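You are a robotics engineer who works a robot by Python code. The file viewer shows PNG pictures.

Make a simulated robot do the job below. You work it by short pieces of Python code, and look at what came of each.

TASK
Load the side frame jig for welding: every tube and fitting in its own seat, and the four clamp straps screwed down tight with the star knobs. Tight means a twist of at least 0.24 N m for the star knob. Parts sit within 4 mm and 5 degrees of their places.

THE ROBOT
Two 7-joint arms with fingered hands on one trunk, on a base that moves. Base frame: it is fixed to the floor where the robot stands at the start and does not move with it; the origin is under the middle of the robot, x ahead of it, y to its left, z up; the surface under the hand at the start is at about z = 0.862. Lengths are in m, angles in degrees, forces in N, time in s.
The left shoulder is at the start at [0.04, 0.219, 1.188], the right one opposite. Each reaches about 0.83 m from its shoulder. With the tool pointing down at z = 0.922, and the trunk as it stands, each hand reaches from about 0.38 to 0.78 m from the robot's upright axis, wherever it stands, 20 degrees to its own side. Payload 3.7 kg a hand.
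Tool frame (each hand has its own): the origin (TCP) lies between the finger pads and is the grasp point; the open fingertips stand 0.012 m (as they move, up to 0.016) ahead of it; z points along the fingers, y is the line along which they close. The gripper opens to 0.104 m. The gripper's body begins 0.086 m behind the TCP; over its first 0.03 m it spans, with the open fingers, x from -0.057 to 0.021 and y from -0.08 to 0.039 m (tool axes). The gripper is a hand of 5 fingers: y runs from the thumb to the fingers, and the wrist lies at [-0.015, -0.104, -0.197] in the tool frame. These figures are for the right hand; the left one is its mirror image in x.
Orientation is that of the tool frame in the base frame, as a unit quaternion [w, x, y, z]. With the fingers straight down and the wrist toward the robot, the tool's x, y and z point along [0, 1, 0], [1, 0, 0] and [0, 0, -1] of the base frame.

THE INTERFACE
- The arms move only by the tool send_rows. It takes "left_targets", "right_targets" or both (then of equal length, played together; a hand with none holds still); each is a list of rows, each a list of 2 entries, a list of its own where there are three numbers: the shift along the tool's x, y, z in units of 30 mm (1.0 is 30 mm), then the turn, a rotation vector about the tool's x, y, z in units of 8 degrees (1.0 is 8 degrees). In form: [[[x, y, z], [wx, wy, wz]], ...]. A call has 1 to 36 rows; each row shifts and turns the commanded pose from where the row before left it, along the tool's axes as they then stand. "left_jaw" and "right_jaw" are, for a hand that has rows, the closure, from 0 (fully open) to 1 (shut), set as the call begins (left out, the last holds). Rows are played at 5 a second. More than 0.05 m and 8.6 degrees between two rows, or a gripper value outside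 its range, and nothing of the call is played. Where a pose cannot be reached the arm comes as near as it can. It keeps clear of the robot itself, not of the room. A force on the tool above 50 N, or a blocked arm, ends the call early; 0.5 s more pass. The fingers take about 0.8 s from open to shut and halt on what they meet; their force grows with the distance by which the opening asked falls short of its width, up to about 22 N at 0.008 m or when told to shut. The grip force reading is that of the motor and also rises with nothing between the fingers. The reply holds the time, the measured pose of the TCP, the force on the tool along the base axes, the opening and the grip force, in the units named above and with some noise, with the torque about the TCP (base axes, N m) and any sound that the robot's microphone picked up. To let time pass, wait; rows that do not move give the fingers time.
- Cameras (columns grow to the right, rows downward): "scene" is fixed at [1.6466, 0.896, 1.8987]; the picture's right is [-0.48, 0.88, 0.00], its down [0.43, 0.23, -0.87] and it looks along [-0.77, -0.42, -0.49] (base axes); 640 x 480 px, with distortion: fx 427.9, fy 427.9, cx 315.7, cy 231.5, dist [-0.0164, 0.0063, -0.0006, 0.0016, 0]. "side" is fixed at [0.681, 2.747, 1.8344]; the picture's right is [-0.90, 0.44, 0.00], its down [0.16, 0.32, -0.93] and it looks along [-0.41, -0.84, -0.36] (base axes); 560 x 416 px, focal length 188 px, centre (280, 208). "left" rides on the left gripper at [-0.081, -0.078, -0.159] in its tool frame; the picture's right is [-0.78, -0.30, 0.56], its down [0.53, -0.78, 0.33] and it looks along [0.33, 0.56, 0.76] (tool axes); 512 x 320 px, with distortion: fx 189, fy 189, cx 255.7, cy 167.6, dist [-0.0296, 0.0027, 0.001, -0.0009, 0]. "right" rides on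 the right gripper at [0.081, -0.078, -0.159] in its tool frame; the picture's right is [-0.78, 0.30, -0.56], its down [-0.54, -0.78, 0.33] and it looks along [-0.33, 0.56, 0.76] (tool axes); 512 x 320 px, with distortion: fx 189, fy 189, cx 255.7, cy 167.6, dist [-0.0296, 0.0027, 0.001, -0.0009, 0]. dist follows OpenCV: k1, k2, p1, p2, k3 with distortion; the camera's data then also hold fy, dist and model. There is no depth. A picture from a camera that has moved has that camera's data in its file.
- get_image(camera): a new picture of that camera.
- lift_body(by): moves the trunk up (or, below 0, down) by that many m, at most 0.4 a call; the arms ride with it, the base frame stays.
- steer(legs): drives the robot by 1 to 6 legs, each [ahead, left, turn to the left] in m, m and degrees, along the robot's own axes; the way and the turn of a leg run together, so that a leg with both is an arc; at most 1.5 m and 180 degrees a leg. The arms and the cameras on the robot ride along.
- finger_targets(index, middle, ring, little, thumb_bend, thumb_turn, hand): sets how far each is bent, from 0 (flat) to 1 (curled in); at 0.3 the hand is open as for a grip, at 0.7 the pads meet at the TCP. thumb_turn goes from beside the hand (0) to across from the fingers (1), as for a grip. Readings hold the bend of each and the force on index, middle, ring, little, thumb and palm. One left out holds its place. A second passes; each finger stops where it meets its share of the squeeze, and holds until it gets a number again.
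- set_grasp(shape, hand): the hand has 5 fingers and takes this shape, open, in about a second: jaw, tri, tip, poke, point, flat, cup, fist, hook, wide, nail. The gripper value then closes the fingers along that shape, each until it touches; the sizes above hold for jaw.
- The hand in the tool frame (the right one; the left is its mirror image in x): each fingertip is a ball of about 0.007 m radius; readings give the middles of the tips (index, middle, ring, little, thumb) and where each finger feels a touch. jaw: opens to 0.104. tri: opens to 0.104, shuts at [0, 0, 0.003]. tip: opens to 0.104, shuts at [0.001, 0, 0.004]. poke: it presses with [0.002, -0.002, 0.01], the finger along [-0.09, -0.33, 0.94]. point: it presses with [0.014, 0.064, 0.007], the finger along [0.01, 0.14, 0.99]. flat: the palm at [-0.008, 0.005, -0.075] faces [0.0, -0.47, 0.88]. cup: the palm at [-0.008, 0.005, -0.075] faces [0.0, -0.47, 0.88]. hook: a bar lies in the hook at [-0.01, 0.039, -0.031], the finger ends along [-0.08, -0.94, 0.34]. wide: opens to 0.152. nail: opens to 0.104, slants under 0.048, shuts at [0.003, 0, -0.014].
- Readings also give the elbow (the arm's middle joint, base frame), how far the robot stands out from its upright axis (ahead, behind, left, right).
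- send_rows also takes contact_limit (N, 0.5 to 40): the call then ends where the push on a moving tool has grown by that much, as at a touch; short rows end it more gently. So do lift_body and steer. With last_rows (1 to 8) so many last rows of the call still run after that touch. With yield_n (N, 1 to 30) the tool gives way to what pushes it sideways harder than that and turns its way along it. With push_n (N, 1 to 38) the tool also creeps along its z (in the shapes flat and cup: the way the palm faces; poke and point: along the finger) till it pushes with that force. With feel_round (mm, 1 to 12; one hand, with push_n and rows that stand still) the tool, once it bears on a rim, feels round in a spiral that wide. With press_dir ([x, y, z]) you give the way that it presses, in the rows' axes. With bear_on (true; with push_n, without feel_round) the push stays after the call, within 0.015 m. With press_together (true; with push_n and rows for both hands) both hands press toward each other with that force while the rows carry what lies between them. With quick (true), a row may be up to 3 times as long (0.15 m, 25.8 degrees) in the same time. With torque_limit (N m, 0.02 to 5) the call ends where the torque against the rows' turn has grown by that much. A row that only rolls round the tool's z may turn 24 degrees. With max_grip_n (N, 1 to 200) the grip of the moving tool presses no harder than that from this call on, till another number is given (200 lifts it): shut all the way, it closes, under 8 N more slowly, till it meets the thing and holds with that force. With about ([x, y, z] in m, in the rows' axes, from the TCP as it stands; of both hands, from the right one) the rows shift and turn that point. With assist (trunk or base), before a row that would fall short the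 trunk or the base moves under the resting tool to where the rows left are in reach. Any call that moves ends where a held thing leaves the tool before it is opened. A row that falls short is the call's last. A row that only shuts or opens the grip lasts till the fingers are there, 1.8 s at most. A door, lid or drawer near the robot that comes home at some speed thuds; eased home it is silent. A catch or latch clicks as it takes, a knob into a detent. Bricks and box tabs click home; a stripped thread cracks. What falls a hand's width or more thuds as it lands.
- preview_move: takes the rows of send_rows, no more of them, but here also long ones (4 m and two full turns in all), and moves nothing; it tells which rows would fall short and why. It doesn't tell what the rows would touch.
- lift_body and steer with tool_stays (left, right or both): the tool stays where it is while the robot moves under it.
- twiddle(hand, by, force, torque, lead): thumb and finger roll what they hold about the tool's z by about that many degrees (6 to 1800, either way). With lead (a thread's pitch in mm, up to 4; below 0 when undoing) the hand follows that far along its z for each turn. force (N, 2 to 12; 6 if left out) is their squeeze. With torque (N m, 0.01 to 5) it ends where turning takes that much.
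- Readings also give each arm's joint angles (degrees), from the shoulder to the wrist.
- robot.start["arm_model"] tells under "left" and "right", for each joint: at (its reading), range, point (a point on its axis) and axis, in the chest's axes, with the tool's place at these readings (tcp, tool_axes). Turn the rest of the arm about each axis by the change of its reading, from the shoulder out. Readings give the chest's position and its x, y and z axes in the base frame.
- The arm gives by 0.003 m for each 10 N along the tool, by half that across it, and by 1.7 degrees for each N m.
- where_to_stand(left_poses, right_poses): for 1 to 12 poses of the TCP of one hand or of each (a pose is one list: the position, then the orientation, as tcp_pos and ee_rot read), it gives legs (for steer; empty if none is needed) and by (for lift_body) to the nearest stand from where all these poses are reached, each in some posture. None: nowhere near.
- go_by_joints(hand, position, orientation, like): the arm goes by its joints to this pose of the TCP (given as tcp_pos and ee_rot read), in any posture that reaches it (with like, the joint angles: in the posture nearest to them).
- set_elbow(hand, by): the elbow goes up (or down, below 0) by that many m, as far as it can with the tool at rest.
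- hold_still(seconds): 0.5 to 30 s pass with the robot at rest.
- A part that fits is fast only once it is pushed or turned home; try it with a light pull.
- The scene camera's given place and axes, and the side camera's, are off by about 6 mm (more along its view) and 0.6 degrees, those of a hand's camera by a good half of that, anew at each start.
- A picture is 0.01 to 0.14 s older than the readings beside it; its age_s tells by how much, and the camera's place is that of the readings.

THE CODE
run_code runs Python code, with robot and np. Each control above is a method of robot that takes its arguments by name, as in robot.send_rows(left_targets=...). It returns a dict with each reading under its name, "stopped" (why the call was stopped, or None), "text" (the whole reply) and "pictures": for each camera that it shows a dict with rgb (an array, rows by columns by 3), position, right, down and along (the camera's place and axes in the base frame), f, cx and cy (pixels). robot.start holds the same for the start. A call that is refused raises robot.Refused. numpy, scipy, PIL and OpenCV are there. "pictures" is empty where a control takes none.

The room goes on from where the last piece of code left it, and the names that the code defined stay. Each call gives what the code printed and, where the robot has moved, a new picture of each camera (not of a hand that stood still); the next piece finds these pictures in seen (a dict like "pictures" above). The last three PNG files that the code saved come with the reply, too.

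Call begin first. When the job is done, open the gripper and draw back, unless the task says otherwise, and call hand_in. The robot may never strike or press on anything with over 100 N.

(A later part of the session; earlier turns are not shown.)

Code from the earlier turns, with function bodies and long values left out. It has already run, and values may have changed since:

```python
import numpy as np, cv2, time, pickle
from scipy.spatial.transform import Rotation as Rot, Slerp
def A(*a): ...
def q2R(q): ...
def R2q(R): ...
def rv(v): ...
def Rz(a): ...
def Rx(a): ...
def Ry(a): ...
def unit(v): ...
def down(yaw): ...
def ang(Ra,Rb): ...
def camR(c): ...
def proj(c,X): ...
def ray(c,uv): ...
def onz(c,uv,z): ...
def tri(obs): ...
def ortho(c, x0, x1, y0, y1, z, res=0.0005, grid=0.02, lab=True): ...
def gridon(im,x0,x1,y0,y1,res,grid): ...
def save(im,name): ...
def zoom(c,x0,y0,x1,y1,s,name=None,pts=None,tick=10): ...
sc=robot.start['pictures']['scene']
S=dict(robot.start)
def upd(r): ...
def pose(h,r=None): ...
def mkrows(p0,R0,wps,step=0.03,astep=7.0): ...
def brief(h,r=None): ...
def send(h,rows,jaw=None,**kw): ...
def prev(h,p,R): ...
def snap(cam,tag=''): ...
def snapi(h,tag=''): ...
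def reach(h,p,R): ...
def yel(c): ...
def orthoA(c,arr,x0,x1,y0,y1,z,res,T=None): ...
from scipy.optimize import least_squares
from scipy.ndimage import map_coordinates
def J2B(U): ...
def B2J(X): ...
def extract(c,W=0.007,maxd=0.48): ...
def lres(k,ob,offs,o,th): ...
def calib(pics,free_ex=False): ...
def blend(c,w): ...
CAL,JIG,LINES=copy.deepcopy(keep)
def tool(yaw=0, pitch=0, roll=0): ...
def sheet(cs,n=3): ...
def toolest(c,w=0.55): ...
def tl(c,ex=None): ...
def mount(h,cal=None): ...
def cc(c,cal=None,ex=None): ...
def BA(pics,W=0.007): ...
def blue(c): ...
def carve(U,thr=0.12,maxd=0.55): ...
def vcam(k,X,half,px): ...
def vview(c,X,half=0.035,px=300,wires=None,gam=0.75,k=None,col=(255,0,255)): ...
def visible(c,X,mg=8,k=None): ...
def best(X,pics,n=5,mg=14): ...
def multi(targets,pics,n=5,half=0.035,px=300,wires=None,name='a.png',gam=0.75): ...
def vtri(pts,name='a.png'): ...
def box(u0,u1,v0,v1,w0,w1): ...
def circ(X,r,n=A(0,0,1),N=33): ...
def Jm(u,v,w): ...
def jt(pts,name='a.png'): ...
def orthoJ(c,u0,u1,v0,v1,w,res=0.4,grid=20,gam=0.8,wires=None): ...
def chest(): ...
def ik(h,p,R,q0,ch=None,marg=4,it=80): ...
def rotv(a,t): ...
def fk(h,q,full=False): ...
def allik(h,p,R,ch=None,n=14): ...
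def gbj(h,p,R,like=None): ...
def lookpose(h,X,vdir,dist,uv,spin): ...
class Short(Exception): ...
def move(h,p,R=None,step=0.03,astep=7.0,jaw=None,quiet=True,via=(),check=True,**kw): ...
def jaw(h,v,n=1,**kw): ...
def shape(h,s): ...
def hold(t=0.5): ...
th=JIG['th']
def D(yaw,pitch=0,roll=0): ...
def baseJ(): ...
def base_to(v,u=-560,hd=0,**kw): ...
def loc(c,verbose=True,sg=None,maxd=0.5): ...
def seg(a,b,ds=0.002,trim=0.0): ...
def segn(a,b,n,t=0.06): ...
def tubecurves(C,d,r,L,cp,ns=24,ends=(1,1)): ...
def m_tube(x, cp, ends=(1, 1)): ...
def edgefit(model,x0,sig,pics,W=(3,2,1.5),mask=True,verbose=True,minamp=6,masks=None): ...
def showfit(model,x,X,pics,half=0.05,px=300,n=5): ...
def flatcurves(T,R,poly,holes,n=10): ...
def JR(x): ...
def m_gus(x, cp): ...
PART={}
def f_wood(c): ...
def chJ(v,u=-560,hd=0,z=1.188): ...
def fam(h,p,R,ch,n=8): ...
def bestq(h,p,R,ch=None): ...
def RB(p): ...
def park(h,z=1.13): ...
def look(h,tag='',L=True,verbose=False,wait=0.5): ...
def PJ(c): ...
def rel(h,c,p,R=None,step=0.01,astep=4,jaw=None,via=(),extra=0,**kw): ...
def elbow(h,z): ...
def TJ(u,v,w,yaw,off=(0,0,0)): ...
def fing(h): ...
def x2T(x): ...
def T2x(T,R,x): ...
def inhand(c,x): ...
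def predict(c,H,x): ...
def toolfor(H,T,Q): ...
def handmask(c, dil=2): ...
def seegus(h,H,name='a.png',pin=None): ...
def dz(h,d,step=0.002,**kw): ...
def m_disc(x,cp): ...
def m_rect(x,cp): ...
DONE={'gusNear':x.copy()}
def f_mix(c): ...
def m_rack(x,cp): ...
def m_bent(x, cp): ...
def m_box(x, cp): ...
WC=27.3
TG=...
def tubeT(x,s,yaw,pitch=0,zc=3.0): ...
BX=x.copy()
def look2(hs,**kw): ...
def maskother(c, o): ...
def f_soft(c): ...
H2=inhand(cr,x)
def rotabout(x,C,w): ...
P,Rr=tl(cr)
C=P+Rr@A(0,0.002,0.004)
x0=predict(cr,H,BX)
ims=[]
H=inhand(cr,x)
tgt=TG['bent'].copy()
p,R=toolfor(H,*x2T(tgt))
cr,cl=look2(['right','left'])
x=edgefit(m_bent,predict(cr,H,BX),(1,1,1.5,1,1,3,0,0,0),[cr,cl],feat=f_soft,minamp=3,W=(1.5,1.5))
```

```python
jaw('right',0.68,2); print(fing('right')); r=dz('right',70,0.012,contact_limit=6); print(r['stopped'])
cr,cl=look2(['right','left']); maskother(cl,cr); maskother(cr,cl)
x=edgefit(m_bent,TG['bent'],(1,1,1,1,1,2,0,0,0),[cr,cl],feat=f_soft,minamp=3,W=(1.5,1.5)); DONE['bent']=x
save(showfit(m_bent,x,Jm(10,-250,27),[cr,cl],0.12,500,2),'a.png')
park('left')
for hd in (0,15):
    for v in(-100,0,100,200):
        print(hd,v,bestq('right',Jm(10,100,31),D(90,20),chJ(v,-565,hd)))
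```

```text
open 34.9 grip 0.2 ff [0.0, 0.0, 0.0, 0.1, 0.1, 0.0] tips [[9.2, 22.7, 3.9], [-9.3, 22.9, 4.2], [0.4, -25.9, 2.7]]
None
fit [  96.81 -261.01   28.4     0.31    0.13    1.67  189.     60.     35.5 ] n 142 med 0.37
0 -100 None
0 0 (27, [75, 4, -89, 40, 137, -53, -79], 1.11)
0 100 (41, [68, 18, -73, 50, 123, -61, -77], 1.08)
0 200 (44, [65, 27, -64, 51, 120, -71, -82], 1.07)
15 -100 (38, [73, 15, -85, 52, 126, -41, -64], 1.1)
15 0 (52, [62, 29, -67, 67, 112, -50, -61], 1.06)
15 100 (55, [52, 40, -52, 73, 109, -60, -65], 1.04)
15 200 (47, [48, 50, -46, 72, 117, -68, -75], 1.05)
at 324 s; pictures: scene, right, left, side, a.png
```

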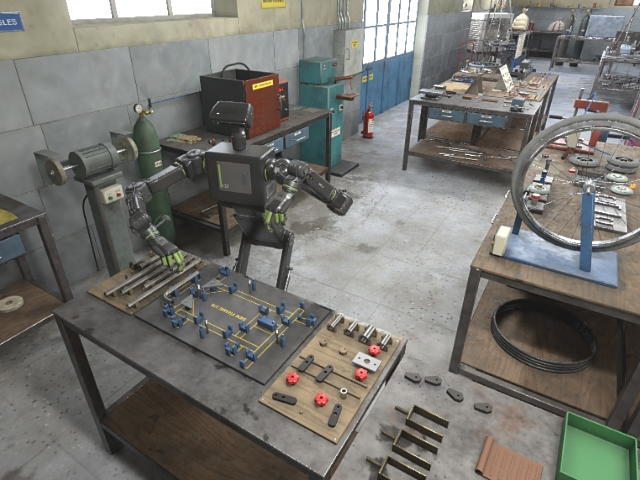

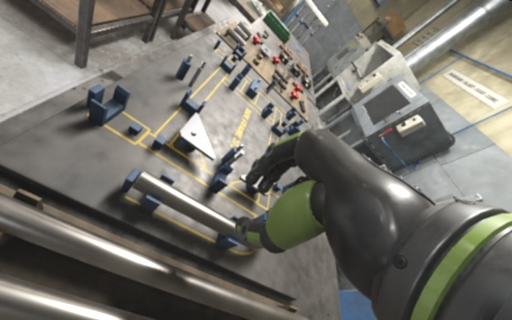

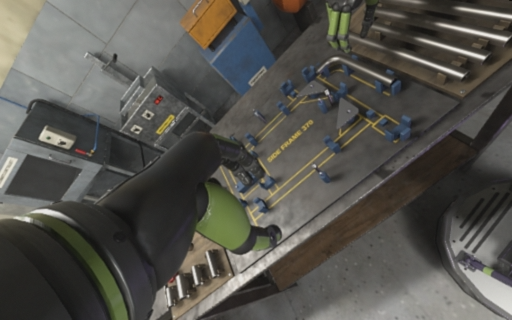

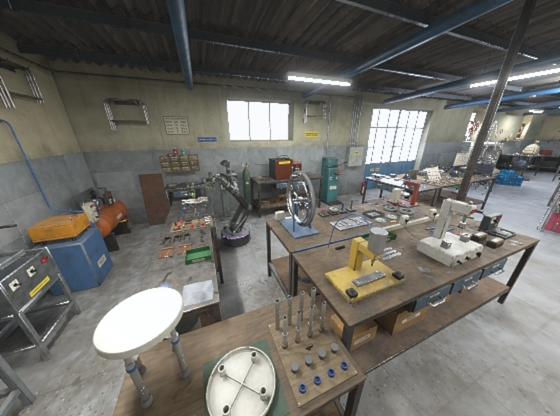

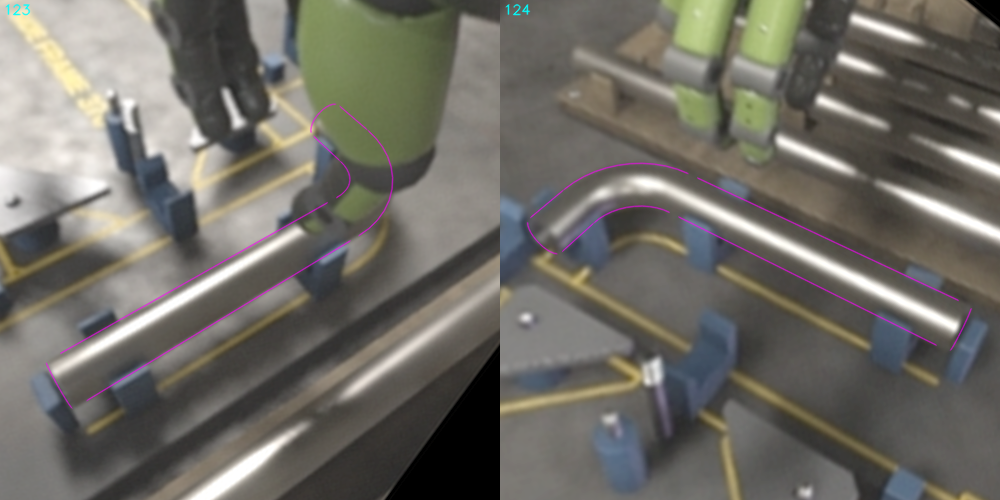

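```python
def tube2T(x): return Jm(*x[:3]),Rz(th+x[3])@Ry(-x[4])
def T2tube(T,Q,x):
    y=np.array(x,float); y[:3]=B2J(T)*1000; d=Rz(-th)@Q[:,0]; y[3]=np.degrees(np.arctan2(d[1],d[0])); y[4]=np.degrees(np.arcsin(d[2])); return y
def tin(c,x):
    P,R=tl(c); T,Q=tube2T(x); return R.T@(T-P),R.T@Q
def tpred(c,H,x):
    P,R=tl(c); return T2tube(P+R@H[0],R@H[1],x)
def tdesc(H):
    d=H[1][:,0]; q=H[0]-d*H[0][0]/d[0]; d=d*np.sign(d[0])
    return 'centre x %.1f | axis at tcp y %.1f z %.1f | skew y %.2f z %.2f'%(H[0][0]*1000,q[1]*1000,q[2]*1000,np.degrees(d[1]),np.degrees(d[2]))
def tool_for_tube(h,c,H,tg):
    # smallest turn of the present tool that lays the held axis along the target's
    P,R=tl(c) if isinstance(c,dict) else c; T,Q=tube2T(tg); a=R@H[1][:,0]; b=Q[:,0]*np.sign(a@Q[:,0]); w=np.cross(a,b)
    R2=Rot.from_rotvec(w/max(np.linalg.norm(w),1e-9)*np.arcsin(min(1,np.linalg.norm(w)))).as_matrix()@R
    return T-R2@H[0],R2
def tshow(x,cs,name='a.png',px=380):
    ims=[]; T,Q=tube2T(x)
    for c in cs:
        k=cc(c); P,R=tl(c); pts=[T+Q[:,0]*s*x[6]/2000 for s in(-1,1)]; n=0
        for X in pts:
            if visible(c,X,3): ims.append(vview(c,X+(T-X)*min(0.3,20/x[6]*2),0.045,px,m_tube(x,k['position']))[0])
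        ims.append(vview(c,T,max(0.06,x[6]/2000*0.8),px,m_tube(x,k['position']))[0])
    save(np.hstack(ims[:4]),name)
def picktube(h,nm,s,yaw,pitch,zc=1.0,op=0.71,dv=0,grip=22,above=0.09):
    x=PART[nm]; jaw(h,op,2); p,R=tubeT(x,s,yaw,pitch,zc); p=p+Rz(th)@A(0,dv/1000,0)
    move(h,p+A(0,0,0.04),R,step=0.035,via=[(p+A(0,0,above),R)]); print(S[h+'_joint angles'],S[h+'_elbow'])
    c=look(h); 
    r=rel(h,c,p,R,step=0.005,via=[(p+A(0,0,0.028),R)],contact_limit=4); c=look(h); print('at',np.round(PJ(c)[:3]-B2J(p)*1000,1),S[h+'_mean force'],fing(h))
    if r['stopped'] and PJ(c)[2]-B2J(p)[2]*1000>1.5: raise Short('touched early')
    r=jaw(h,1.0,1,max_grip_n=grip); c=look(h); c['mask']=handmask(c); print(fing(h),S[h+'_mean force'])
    x=edgefit(m_tube,x,(1.5,0.7,0.3,0.3,0,0,0),[c],feat=f_mix,minamp=3,W=(2,1.5)); H=tin(c,x); print(tdesc(H)); return c,x,H
def track(h,H,x,cs=None,sig=(0.7,0.7,1.5,0.7,2,0,0),feat=f_soft,W=(1.5,1.5)):
    if cs is None: cs=look2([h])
    x=edgefit(m_tube,tpred(cs[0],H,x),sig,cs,feat=feat,minamp=3,W=W); H2=tin(cs[0],x); print('t',S['clock'],tdesc(H2)); return cs[0],x,H2
c,x,H=picktube('right','brace',15,90,20)
r=dz('right',22,0.004,contact_limit=8)
for i in range(3):
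    c,x,H=track('right',H,x); hold(2.0)
print(fing('right')); tshow(x,[c])
```

```text
[54.9, 71.2, -67.1, 98.1, 132.2, -51.4, -73.8] [0.3576, -0.7793, 1.125]
at [-1.4 -0.7  0.8] [0.11, 0.03, -0.05] open 27.3 grip 0.1 ff [0.1, 0.0, 0.0, 0.0, 0.0, 0.0] tips [[9.3, 21.9, 4.8], [-9.1, 22.3, 3.7], [-0.1, -23.1, 3.5]]
open 15.6 grip 21.7 ff [11.9, 9.7, 0.1, 0.1, 21.8, 0.1] tips [[8.9, 15.6, 4.4], [-9.0, 15.5, 4.4], [0.5, -15.1, 2.6]] [-0.62, -0.44, -0.16]
fit [ -89.48 -509.68   18.34   -0.08    0.     22.    175.  ] n 42 med 0.36
centre x 13.0 | axis at tcp y 0.6 z 1.6 | skew y 0.20 z -0.05
fit [ -88.43 -509.81   39.59    0.04   -0.25   22.    175.  ] n 46 med 0.43
t 335.9 centre x 12.6 | axis at tcp y 0.0 z 1.3 | skew y -0.29 z -0.25
fit [ -88.1  -510.31   39.38    0.48    0.46   22.    175.  ] n 46 med 0.28
t 338.4 centre x 12.2 | axis at tcp y -0.3 z 1.1 | skew y -0.94 z 0.26
fit [ -88.   -510.67   39.82    0.75    0.3    22.    175.  ] n 46 med 0.29
t 340.9 centre x 12.1 | axis at tcp y -0.5 z 0.6 | skew y -1.15 z 0.02
open 15.1 grip 21.8 ff [10.9, 9.6, 0.0, 0.1, 21.0, 0.1] tips [[6.9, 16.2, 4.6], [-9.0, 15.5, 4.4], [0.0, -14.9, 2.6]]
at 343 s; pictures: scene, right, side, a.png
```

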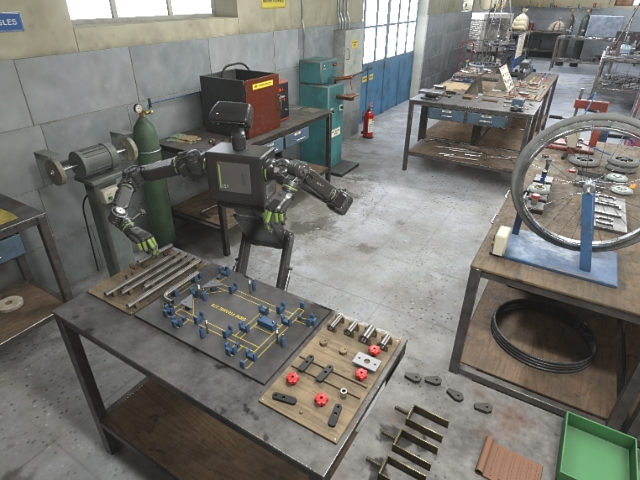

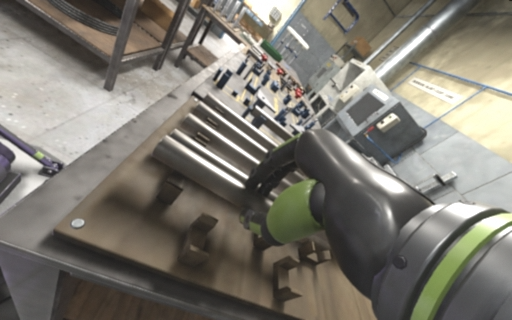

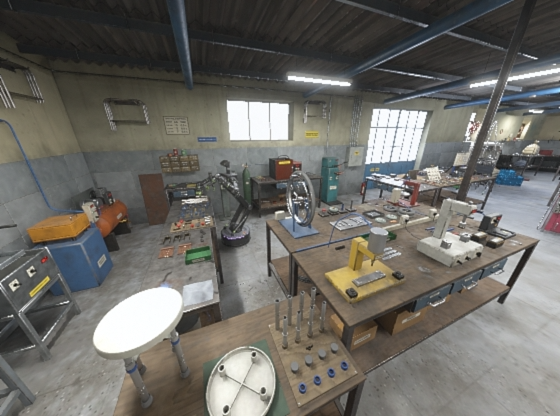

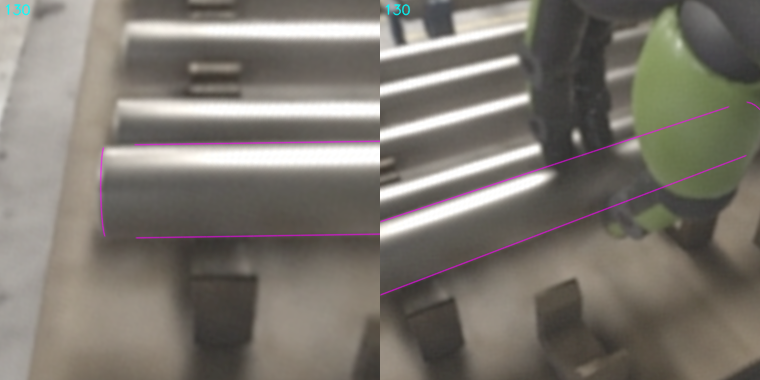

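```python
move('right',Jm(-40,-420,140),pose('right')[1],step=0.025,via=[(pose('right')[0]+A(0,0,0.07),None)])
base_to(60,-565,15)
tg=TG['brace'].copy(); tg[2]=55
p,R=tool_for_tube('right',(pose('right')[0],D(90,20)),H,tg)
move('right',p,R,step=0.025,via=[(p+A(0,0,0.06),R)]); print(S['right_joint angles'],S['right_elbow'])
move('left',Jm(20,250,130),D(-45),step=0.04); print(S['left_elbow'],S['left_joint angles'])
def both(h,**kw):
    o='left' if h=='right' else 'right'; a,b=look2([h,o],**kw); maskother(a,b); maskother(b,a); return [a,b]
cs=both('right',verbose=True)
c,x,H2=track('right',H,x,cs,W=(2,1.5,1.5)); tshow(x,cs)
```

```text
base [-562.   52.] 15.0 None
[65.3, 39.4, -70.0, 74.8, 117.6, -50.2, -60.1] [0.4902, -0.2076, 1.0855]
[0.4147, 0.4787, 1.0903] [69.3, 13.5, -45.4, 64.7, 66.6, -79.0, -23.5]
131 loc n 152 med 0.07 [ 0.03 -0.57  1.18  0.01  0.08 -0.11]
132 loc n 261 med 0.04 [ 0.46  0.44  0.26 -0.02  0.05 -0.05]
fit [ -1.75 100.58  54.05  -1.98   1.06  22.   175.  ] n 79 med 0.49
t 353.9 centre x 12.5 | axis at tcp y -0.2 z 2.1 | skew y 0.41 z 1.54
at 354 s; pictures: scene, right, left, side, a.png
```

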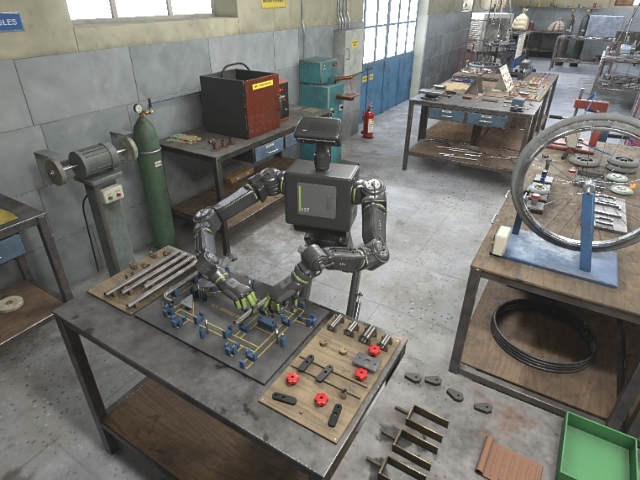

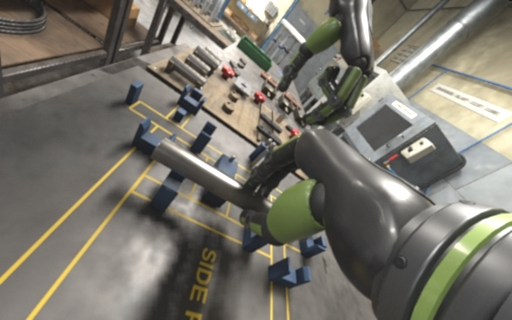

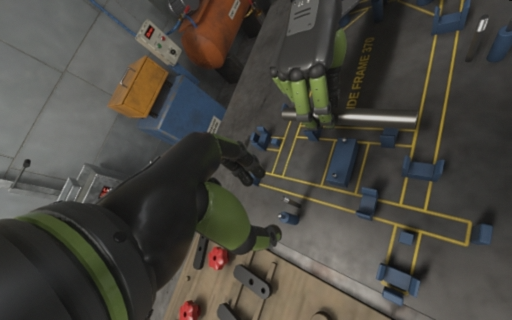

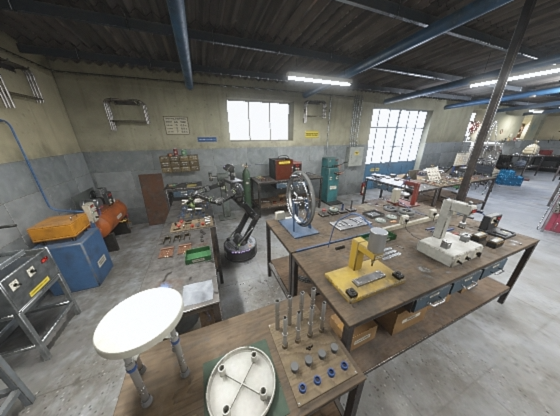

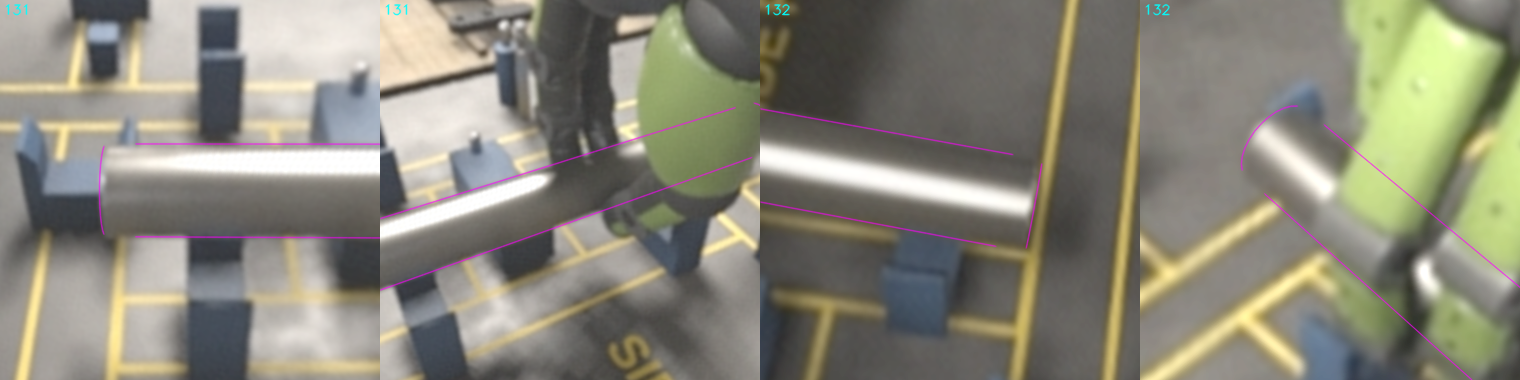

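```python
def lowertube(h,nm,cs,H,x,two=True,hov=49,lim=5):
    tg=TG[nm].copy(); tg[2]=hov; p,R=tool_for_tube(h,cs[0],H,tg); rel(h,cs[0],p,R,step=0.005,astep=1.5)
    cs=both(h) if two else look2([h]); c,x,H=track(h,H,x,cs,sig=(0.7,0.7,1,0.5,1,0,0) if two else (0.5,0.3,0.3,0.2,0.3,0,0))
    tg[2]=WC-2.5; p,R=tool_for_tube(h,c,H,tg)
    r=rel(h,c,p,R,step=0.003,astep=1,via=[(p+A(0,0,(hov-WC)/1000),R)],contact_limit=lim)
    cs=both(h) if two else look2([h]); c,x,H=track(h,H,x,cs,sig=(0.7,0.7,1,0.5,1,0,0)); print(S[h+'_mean force'],fing(h)); return cs,x,H
def release(h,op=0.68,up=70):
    jaw(h,op,2); r=dz(h,up,0.012,contact_limit=6)
    if r['stopped']: raise Short(r['stopped'])
def checktube(nm,cs,name='a.png'):
    x=edgefit(m_tube,TG[nm],(1.5,1.5,0.5,0.5,0.3,0,0),cs,feat=f_soft,minamp=3,W=(2,1.5,1.5)); DONE[nm]=x; print(nm,'off',np.round(x-TG[nm],1)[:5]); tshow(x,cs,name); return x
cs,x,H=lowertube('right','brace',cs,H2,x)
if x[2]<29.5 and abs(x[4])<1.5:
    release('right'); cs=both('right'); checktube('brace',cs[::-1])
else: tshow(x,cs)
```

```text
fit [ -4.36 101.87  49.14   0.49  -0.32  22.   175.  ] n 70 med 0.61
t 355.9 centre x 13.0 | axis at tcp y -0.2 z 2.3 | skew y -0.12 z 1.10
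fit [ -1.96  99.93  27.81  -0.18  -0.13  22.   175.  ] n 90 med 0.35
t 358.7 centre x 13.1 | axis at tcp y 0.2 z 1.9 | skew y -0.12 z 1.34
[0.02, 0.72, 3.3] open 14.4 grip 22.4 ff [12.7, 10.5, 0.1, 0.0, 21.1, 0.1] tips [[8.3, 14.9, 3.5], [-8.3, 14.8, 3.5], [0.1, -15.9, 2.8]]
fit [ -1.91 100.27  27.51   0.37   0.02  22.   175.  ] n 136 med 0.46
brace off [ 0.5 -0.2  0.2  0.4  0. ]
at 364 s; pictures: scene, right, side, a.png
```

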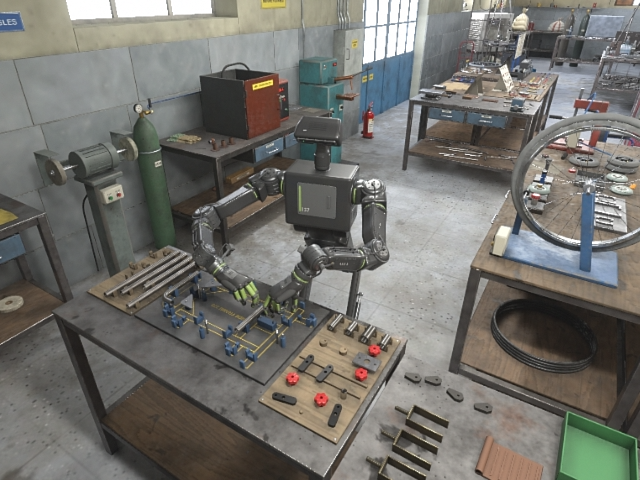

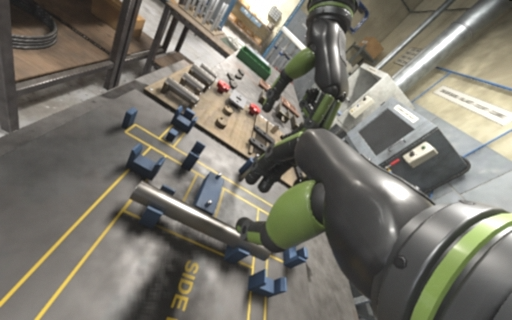

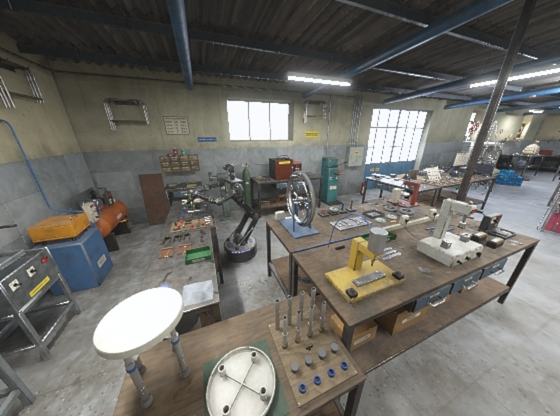

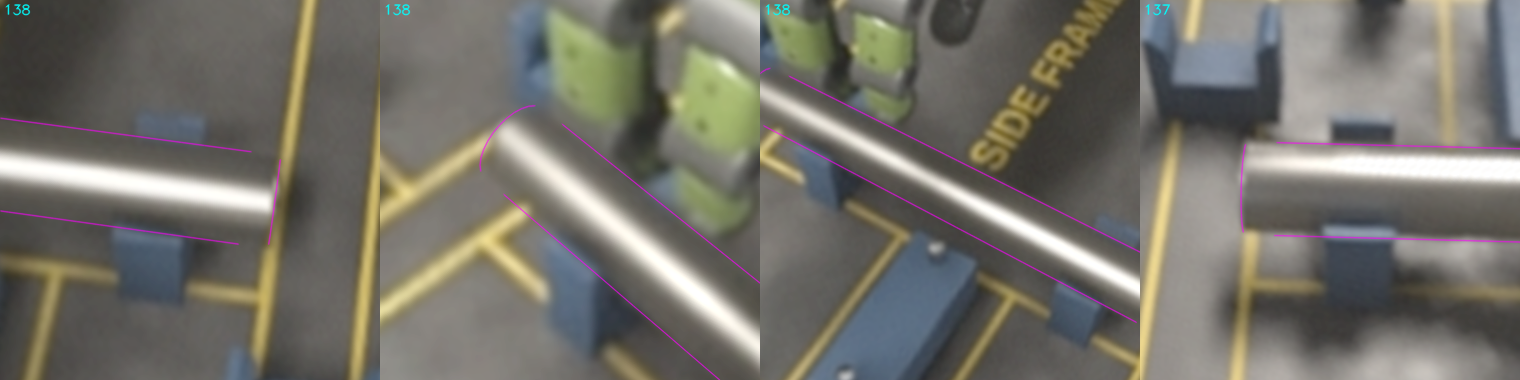

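```python
move('right',Jm(-60,-20,170),D(60),step=0.04)
park('left'); park('right')
for hd in (0,-15,-30):
    for v in(-400,-500,-600):
        print(hd,v,bestq('left',Jm(24,-466,20),D(-90,-8),chJ(v,-565,hd)))
for hd in (0,-15):
    for v in(-300,-150,0):
        print('upper',hd,v,bestq('left',Jm(97.6,25,28),D(0,15),chJ(v,-565,hd)))
```

```text
0 -400 (13, [79, -10, -83, 21, 104, -69, -65], 1.13)
0 -500 (33, [78, 10, -84, 44, 105, -69, -62], 1.13)
0 -600 (46, [81, 23, -91, 50, 114, -69, -70], 1.14)
-15 -400 (46, [80, 23, -90, 59, 104, -60, -45], 1.14)
-15 -500 (55, [80, 38, -92, 70, 108, -60, -51], 1.14)
-15 -600 (52, [79, 50, -91, 72, 112, -63, -61], 1.15)
-30 -400 (59, [77, 49, -88, 80, 100, -56, -35], 1.14)
-30 -500 (58, [74, 63, -86, 86, 104, -57, -44], 1.15)
-30 -600 (54, [66, 76, -79, 87, 110, -61, -58], 1.15)
upper 0 -300 (67, [68, 50, -80, 77, 42, -36, 47], 1.11)
upper 0 -150 (59, [73, 36, -88, 82, 29, -50, 69], 1.11)
upper 0 0 (37, [74, 14, -90, 71, 26, -60, 77], 1.1)
upper -15 -300 (53, [73, 75, -94, 91, 35, -32, 66], 1.16)
upper -15 -150 (47, [78, 59, -99, 97, 26, -51, 84], 1.15)
upper -15 0 (50, [78, 36, -97, 89, 26, -65, 89], 1.13)
at 370 s; pictures: scene, right, left, side
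```

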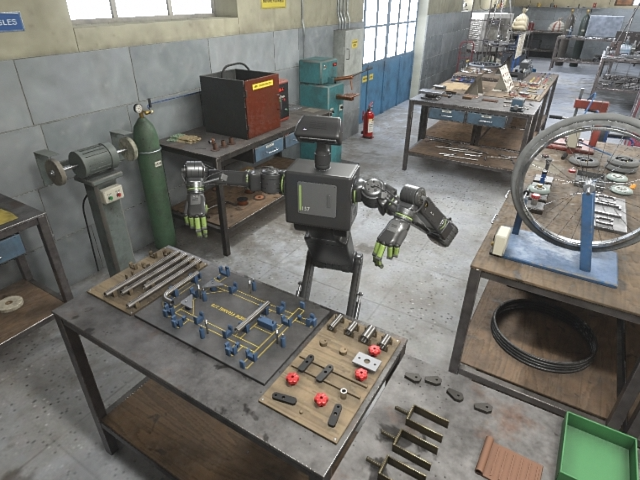

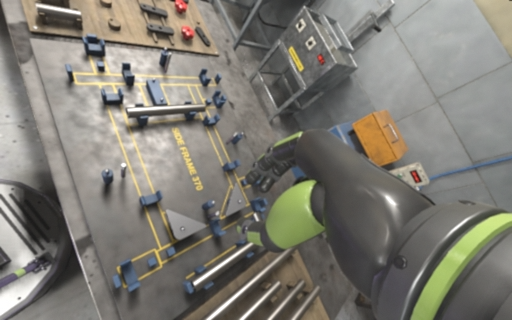

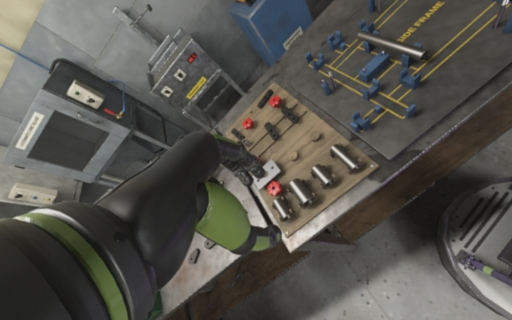

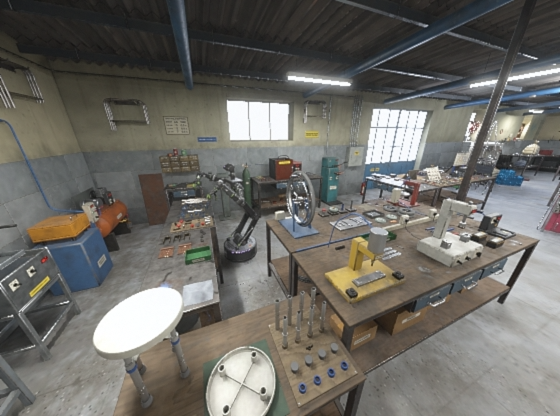

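```python
base_to(-450,-565,-15)
move('left',Jm(-20,-330,170),D(-70),step=0.04)
c,x,H=picktube('left','rail2',17.5,-90,-8,zc=1.0,op=0.72)
r=dz('left',24,0.004,contact_limit=8); print(r['stopped'])
c,x,H2=track('left',H,x,sig=(0.5,0.3,0.5,0.3,3,0,0),W=(4,3,2,1.5)); print(fing('left'),S['left_mean force'],S['left_torque']); tshow(x,[c])
```

```text
base [-565. -447.] -14.4 None
[61.5, 21.8, -43.4, 66.7, 71.2, -86.9, -45.3] [0.5046, -0.1506, 1.0586]
STOP stopped in row 9 (left hand): the force on the tool changed by as much as was asked; the commanded pose now lies on the row's line, as far along as the tool got
at [-1.4  2.8 10.2] [-0.25, -0.02, 1.66] open 28.1 grip 0.0 ff [0.0, 1.4, 0.0, 0.0, 0.0, 0.0] tips [[-7.9, 21.1, 3.8], [9.5, 21.3, 3.9], [-0.2, -23.3, 2.6]]
Traceback (most recent call last):
  File "code59", line 4, in <module>
    c,x,H=picktube('left','rail2',17.5,-90,-8,zc=1.0,op=0.72)
          ~~~~~~~~^^^^^^^^^^^^^^^^^^^^^^^^^^^^^^^^^^^^^^^^^^^
  File "code55", line 30, in picktube
    if r['stopped'] and PJ(c)[2]-B2J(p)[2]*1000>1.5: raise Short('touched early')
                                                     ^^^^^^^^^^^^^^^^^^^^^^^^^^^^
Short: touched early
at 384 s; pictures: scene, right, left, side
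```

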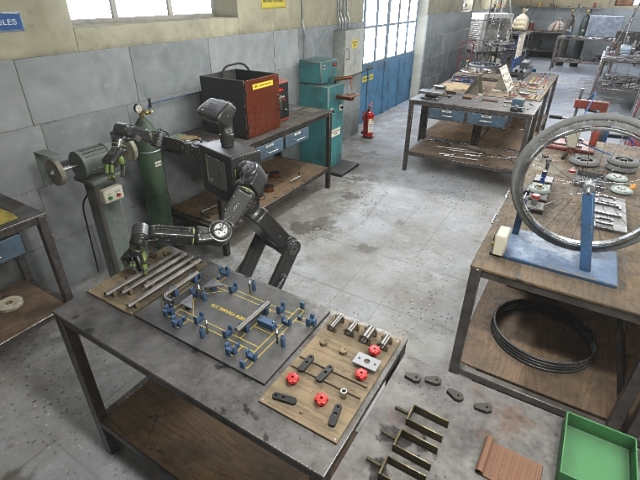

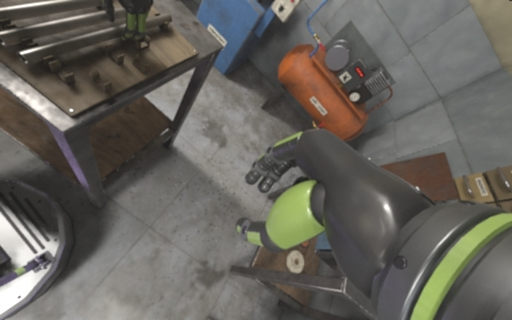

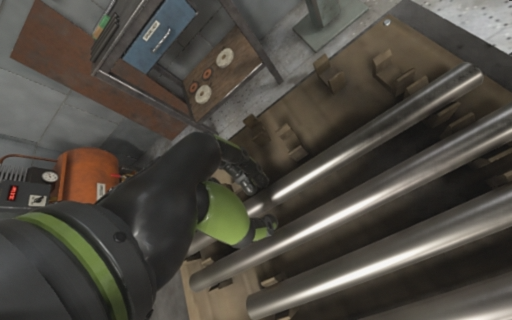

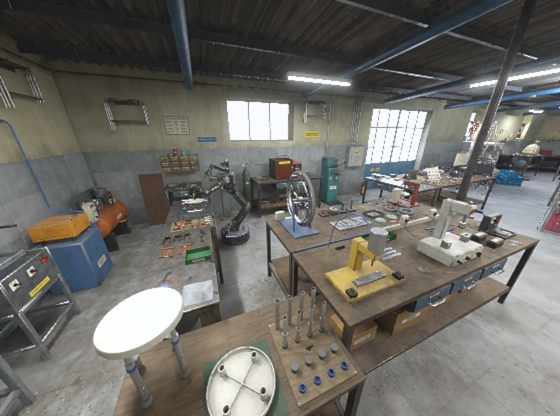

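```python
dz('left',25,0.01)
c,x,H=picktube('left','rail2',0,-90,-6,zc=1.0,op=0.72,above=0.04)
r=dz('left',24,0.004,contact_limit=8); print(r['stopped'])
c,x,H2=track('left',H,x,sig=(0.5,0.3,0.5,0.3,3,0,0),W=(3,2,1.5)); print(fing('left'),S['left_mean force'],S['left_torque']); tshow(x,[c])
```

```text
[58.3, 24.0, -41.7, 73.1, 72.0, -87.0, -42.6] [0.4945, -0.1367, 1.0477]
at [ 0.1 -0.9  1.3] [-0.26, -0.08, -0.3] open 28.3 grip 0.0 ff [0.0, 0.0, 0.0, 0.0, 0.0, 0.0] tips [[-7.9, 21.1, 3.8], [9.1, 22.4, 4.4], [-0.2, -23.3, 2.6]]
open 14.8 grip 22.4 ff [11.7, 9.6, 0.0, 0.0, 22.1, 0.1] tips [[-8.8, 15.2, 3.9], [9.4, 16.6, 3.7], [-0.2, -15.6, 2.6]] [0.29, 0.92, -0.42]
fit [   6.75 -466.52   18.43   -0.13    0.     22.    370.  ] n 43 med 0.33
centre x -0.6 | axis at tcp y 0.1 z 2.1 | skew y 0.23 z -0.07
None
fit [   7.87 -464.75   41.56   -0.74    0.74   22.    370.  ] n 42 med 0.63
t 393.4 centre x -0.6 | axis at tcp y 0.3 z 1.7 | skew y 0.74 z -0.85
open 14.8 grip 21.8 ff [11.3, 10.5, 0.1, 0.1, 21.7, 0.0] tips [[-8.8, 15.2, 3.9], [9.4, 16.6, 3.7], [0.4, -14.1, 3.4]] [-0.02, 0.25, -3.07] [0.0, 0.02, 0.01]
at 393 s; pictures: scene, left, side, a.png
```

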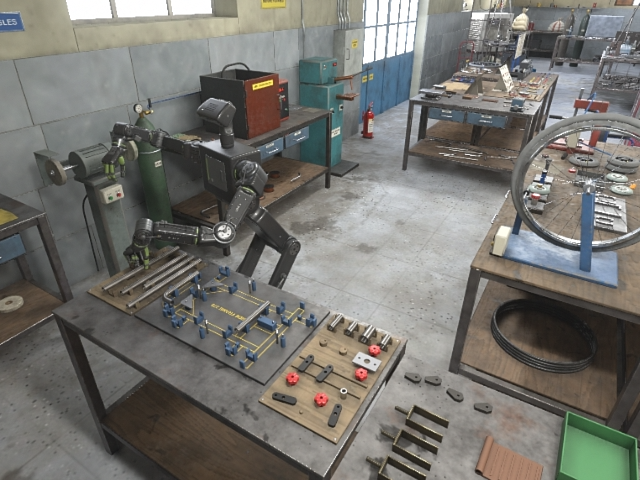

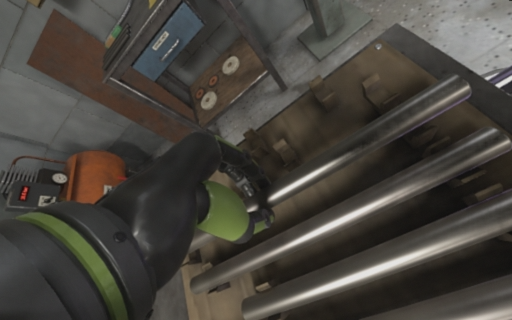

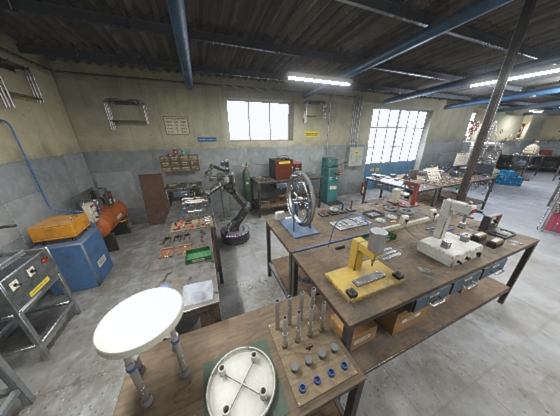

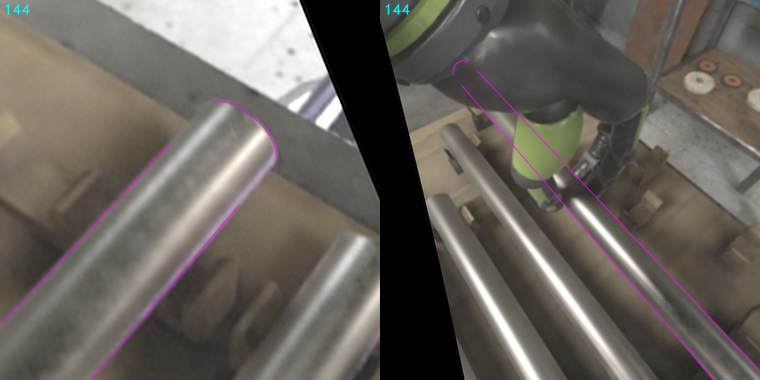

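```python
H=H2
for v in(-350,-250,-150): print(v,bestq('left',Jm(-102.5,8,28),D(0,5),chJ(v,-600,0)))
P,R=pose('left'); move('left',Jm(-20,-300,160),D(-45,0),step=0.025,astep=4,via=[(P+A(0,0,0.09),R)])
move('left',Jm(-60,-200,160),D(-15,0),step=0.025,astep=4)
base_to(-270,-600,0)
tg=TG['rail1'].copy(); tg[2]=75
p,R=tool_for_tube('left',(pose('left')[0],D(0,5)),H,tg)
move('left',p,R,step=0.025,astep=4,via=[(p+A(0,0,0.06),R)]); print(S['left_joint angles'],S['left_elbow'])
move('right',Jm(-50,-220,150),D(20),step=0.04); print(S['right_elbow'],S['right_joint angles'])
cs=both('left',verbose=True)
c,x,H2=track('left',H,x,cs,W=(3,2,1.5,1.5)); tshow(x,cs)
```

```text
-350 (34, [81, 75, -100, 110, 45, -42, 56], 1.17)
-250 (28, [50, 61, -63, 116, 35, -65, 59], 1.09)
-150 (27, [81, 47, -102, 117, 33, -68, 86], 1.15)
base [-601. -270.] -0.4 None
[30.2, 52.6, -26.1, 118.4, 38.1, -79.7, 40.1] [0.2723, 0.2708, 1.027]
[0.4173, -0.4787, 1.1811] [88.0, 12.8, -83.3, 86.3, 57.6, -73.9, 55.5]
145 loc n 163 med 0.05 [-0.3   0.27  0.35 -0.   -0.03 -0.01]
146 loc n 122 med 0.05 [ 0.42 -0.26 -0.27 -0.08 -0.02 -0.  ]
fit [-100.95    8.07   74.23   89.48   -0.35   22.    370.  ] n 77 med 0.68
t 409.1 centre x -1.0 | axis at tcp y 0.7 z 3.4 | skew y 1.32 z -0.54
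at 409 s; pictures: scene, right, left, side, a.png
```

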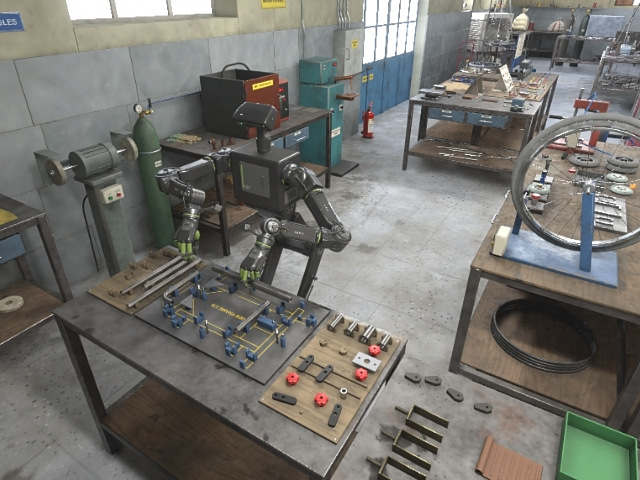

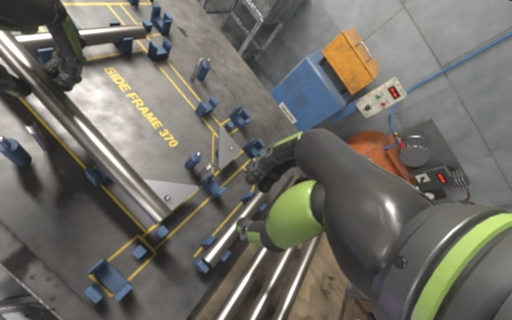

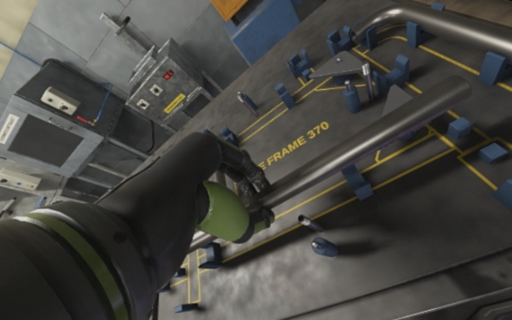

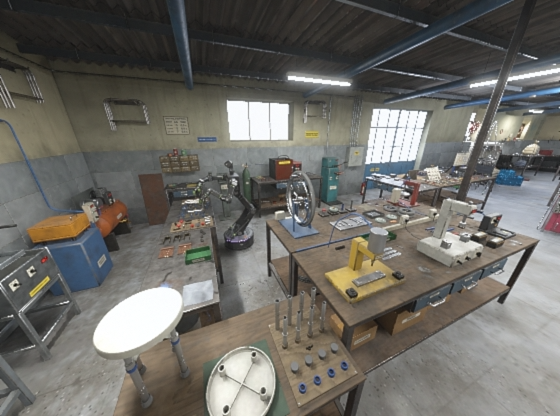

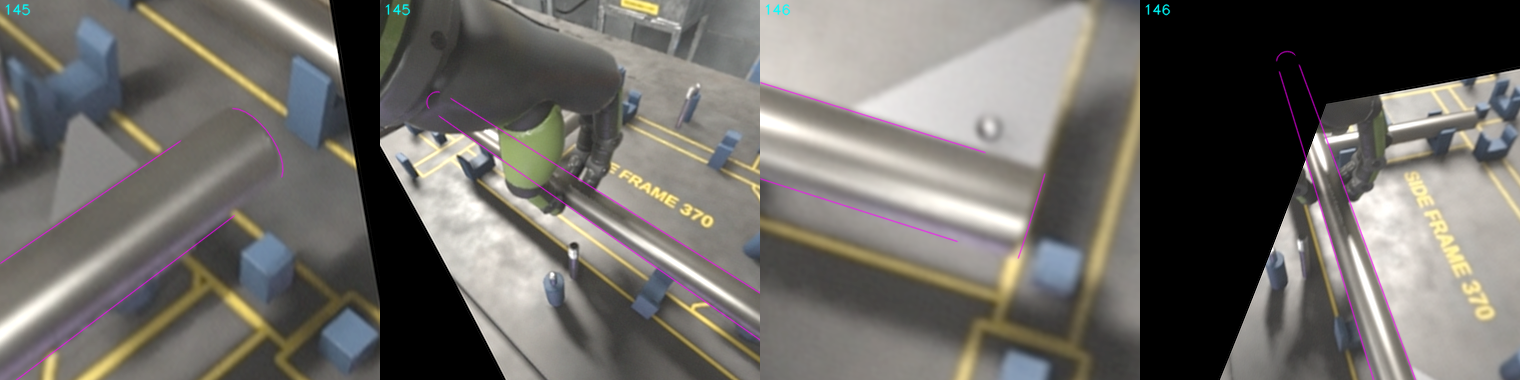

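```python
s0=dict(sc); s0['cam']='scene'; s0['id']='s0'
s0['rgb']=np.mean([sc['rgb'].astype(float)],0).astype(np.uint8)
# rough start from known points
pts=[(Jm(-130.6,-19.4,58),(249.7,282.3)),(Jm(37.7,233.7,58),(277.0,331.0)),(Jm(126,0.7,58),(206.4,321.5)),(Jm(-2.6,-161.6,58),(198.4,286.3)),(Jm(113.5,525.9,25.3),(343.7,390.8)),(Jm(-32.1,530.3,17),(367,361)),(Jm(-47.4,445.4,17.4),(345.3,348)),(Jm(-47.4,370.4,17.4),(325.5,339.2)),(Jm(-188.8,329.5,-2),(335.5,315)),(Jm(-177.8,-334,18.3),(200.5,260))]
pts=pts[:8]
f=lambda z:np.r_[np.concatenate([(proj(cc(s0,z),X)-uv)/0.4 for X,uv in pts]),z[:3]/7,z[3:]/0.6]
so=least_squares(f,np.zeros(6)); CAL['scene']=so.x; print(so.x,np.round(so.fun[:16]*0.4,1))
offs=np.array([L['off'] for L in LINES])
def extract_s(c):
    k=cc(c); Y=yel(c); out=[]; s=np.linspace(-0.009,0.009,29); f=c['rgb'].astype(np.float32); Bl=f[...,2]-f[...,0]
    for li,L in enumerate(LINES):
        for t in np.arange(L['lo']+0.008,L['hi']-0.008,0.003):
            U=np.zeros((29,3)); U[:,L['ax']]=t; U[:,1-L['ax']]=L['off']+s; uv=proj(k,J2B(U))
            p=map_coordinates(Y,[uv[:,1],uv[:,0]],order=3); j=p.argmax()
            if map_coordinates(Bl,[uv[:,1],uv[:,0]],order=1).max()>12 or p[j]<20 or j<5 or j>23: continue
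            w=np.clip(p-0.4*p[j],0,None); u=U[14].copy(); u[1-L['ax']]+=(w*s).sum()/w.sum(); out.append((li,*proj(k,J2B(u))))
    return np.array(out)
for it in range(2):
    ob=extract_s(s0)
    so=least_squares(lambda z:np.r_[lres(cc(s0,z),ob,offs,JIG['o'],JIG['th'])/0.3,f(z)],CAL['scene'],loss='soft_l1'); CAL['scene']=so.x; print(so.x,len(ob),np.median(abs(so.fun[:len(ob)]))*0.3*5)
cs3=snap('scene'); cs3['mask']=np.ones((480,640),np.uint8); maskother(cs3,cs[0]); maskother(cs3,cs[1])
c,x,H2=track('left',H,x,cs+[cs3],W=(2,1.5,1.5))
save(np.hstack([vview(cs3,Jm(-102,v,74),0.08,400,m_tube(x,cc(cs3)['position']))[0] for v in(130,-120)]+[vview(q,Jm(-102,-140,74),0.05,400,m_tube(x,cc(q)['position']))[0] for q in cs]),'a.png')
```

```text
[ 3.2878 -0.2014  3.9217 -0.0135  0.7478  0.3164] [-0.3 -0.7  0.  -0.3 -0.1 -0.3  0.4  0.7  0.3 -0.2 -0.2  0.2 -0.   0.1 -0.   0.4]
[14.5692  3.1702  2.6528  0.018   0.389   0.2972] 426 0.4161897489856978
[11.7496  1.3791  6.6673 -0.0915  0.4874  0.1729] 541 0.4266824504770119
fit [-101.49    8.07   75.77   89.5     0.09   22.    370.  ] n 126 med 0.56
t 409.1 centre x -1.1 | axis at tcp y 0.3 z 1.8 | skew y 1.34 z -0.98
at 409 s; pictures: a.png
```

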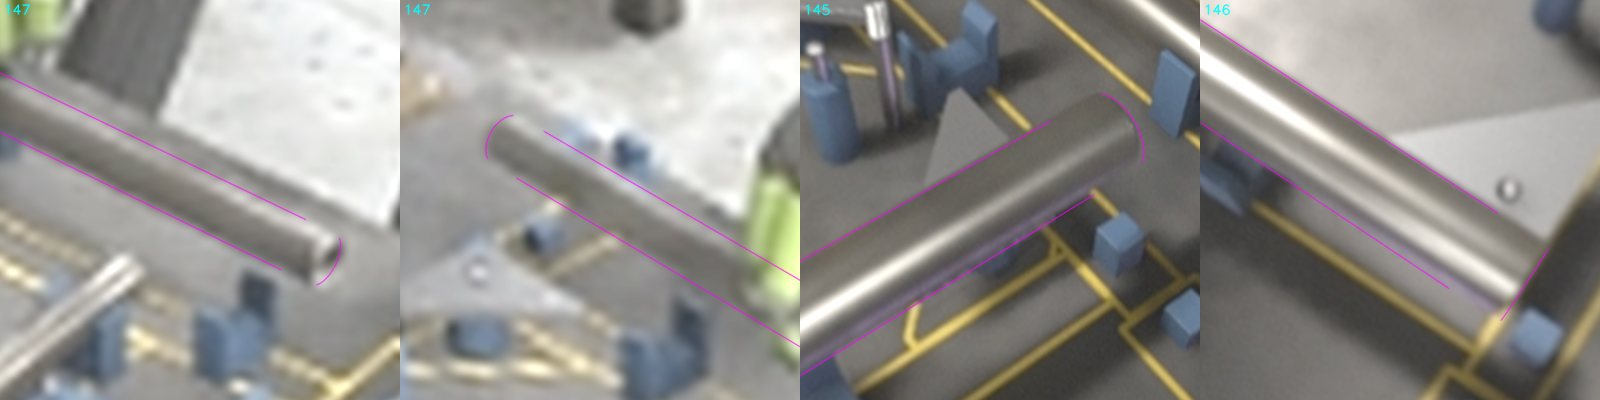

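```python
def both(h,scene=True,**kw):
    o='left' if h=='right' else 'right'; a,b=look2([h,o],**kw); maskother(a,b); maskother(b,a); out=[a,b]
    if scene:
        s=snap('scene'); s['mask']=np.ones((480,640),np.uint8); maskother(s,a); maskother(s,b); out.append(s)
    return out
def tshow(x,cs,name='a.png',px=300):
    ims=[]; T,Q=tube2T(x)
    for c in cs:
        k=cc(c); pts=[T+Q[:,0]*s*x[6]/2000 for s in(-1,1)]
        for X in pts:
            if visible(c,X,3): ims.append(vview(c,X+(T-X)*min(0.3,20/x[6]*2),0.045 if c['cam']!='scene' else 0.06,px,m_tube(x,k['position']))[0])
    if not ims: ims=[vview(c,T,0.06,px,m_tube(x,cc(c)['position']))[0] for c in cs]
    save(np.hstack(ims[:5]),name)
cs,x,H=lowertube('left','rail1',cs,H2,x,lim=5)
if x[2]<29.3 and abs(x[4])<0.7:
    release('left'); cs=both('left'); checktube('rail1',cs)
else: tshow(x,cs)
```

```text
fit [-100.42    6.36   48.61   90.45    1.43   22.    370.  ] n 103 med 0.90
t 411.8 centre x -0.4 | axis at tcp y 1.3 z 3.0 | skew y 1.02 z -2.37
STOP stopped in row 10 (left hand): the force on the tool changed by as much as was asked; the commanded pose now lies on the row's line, as far along as the tool got
fit [-99.33   7.13  28.49  90.03   1.43  22.   370.  ] n 105 med 0.70
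t 415.2 centre x -1.2 | axis at tcp y 3.0 z 2.4 | skew y 1.07 z -3.52
[1.8, 0.12, -1.13] open 15.0 grip 22.1 ff [12.0, 11.0, 0.0, 0.0, 20.8, 0.1] tips [[-7.9, 13.6, 3.8], [8.9, 15.8, 3.3], [0.8, -16.7, 3.7]]
at 415 s; pictures: scene, left, side, a.png
```

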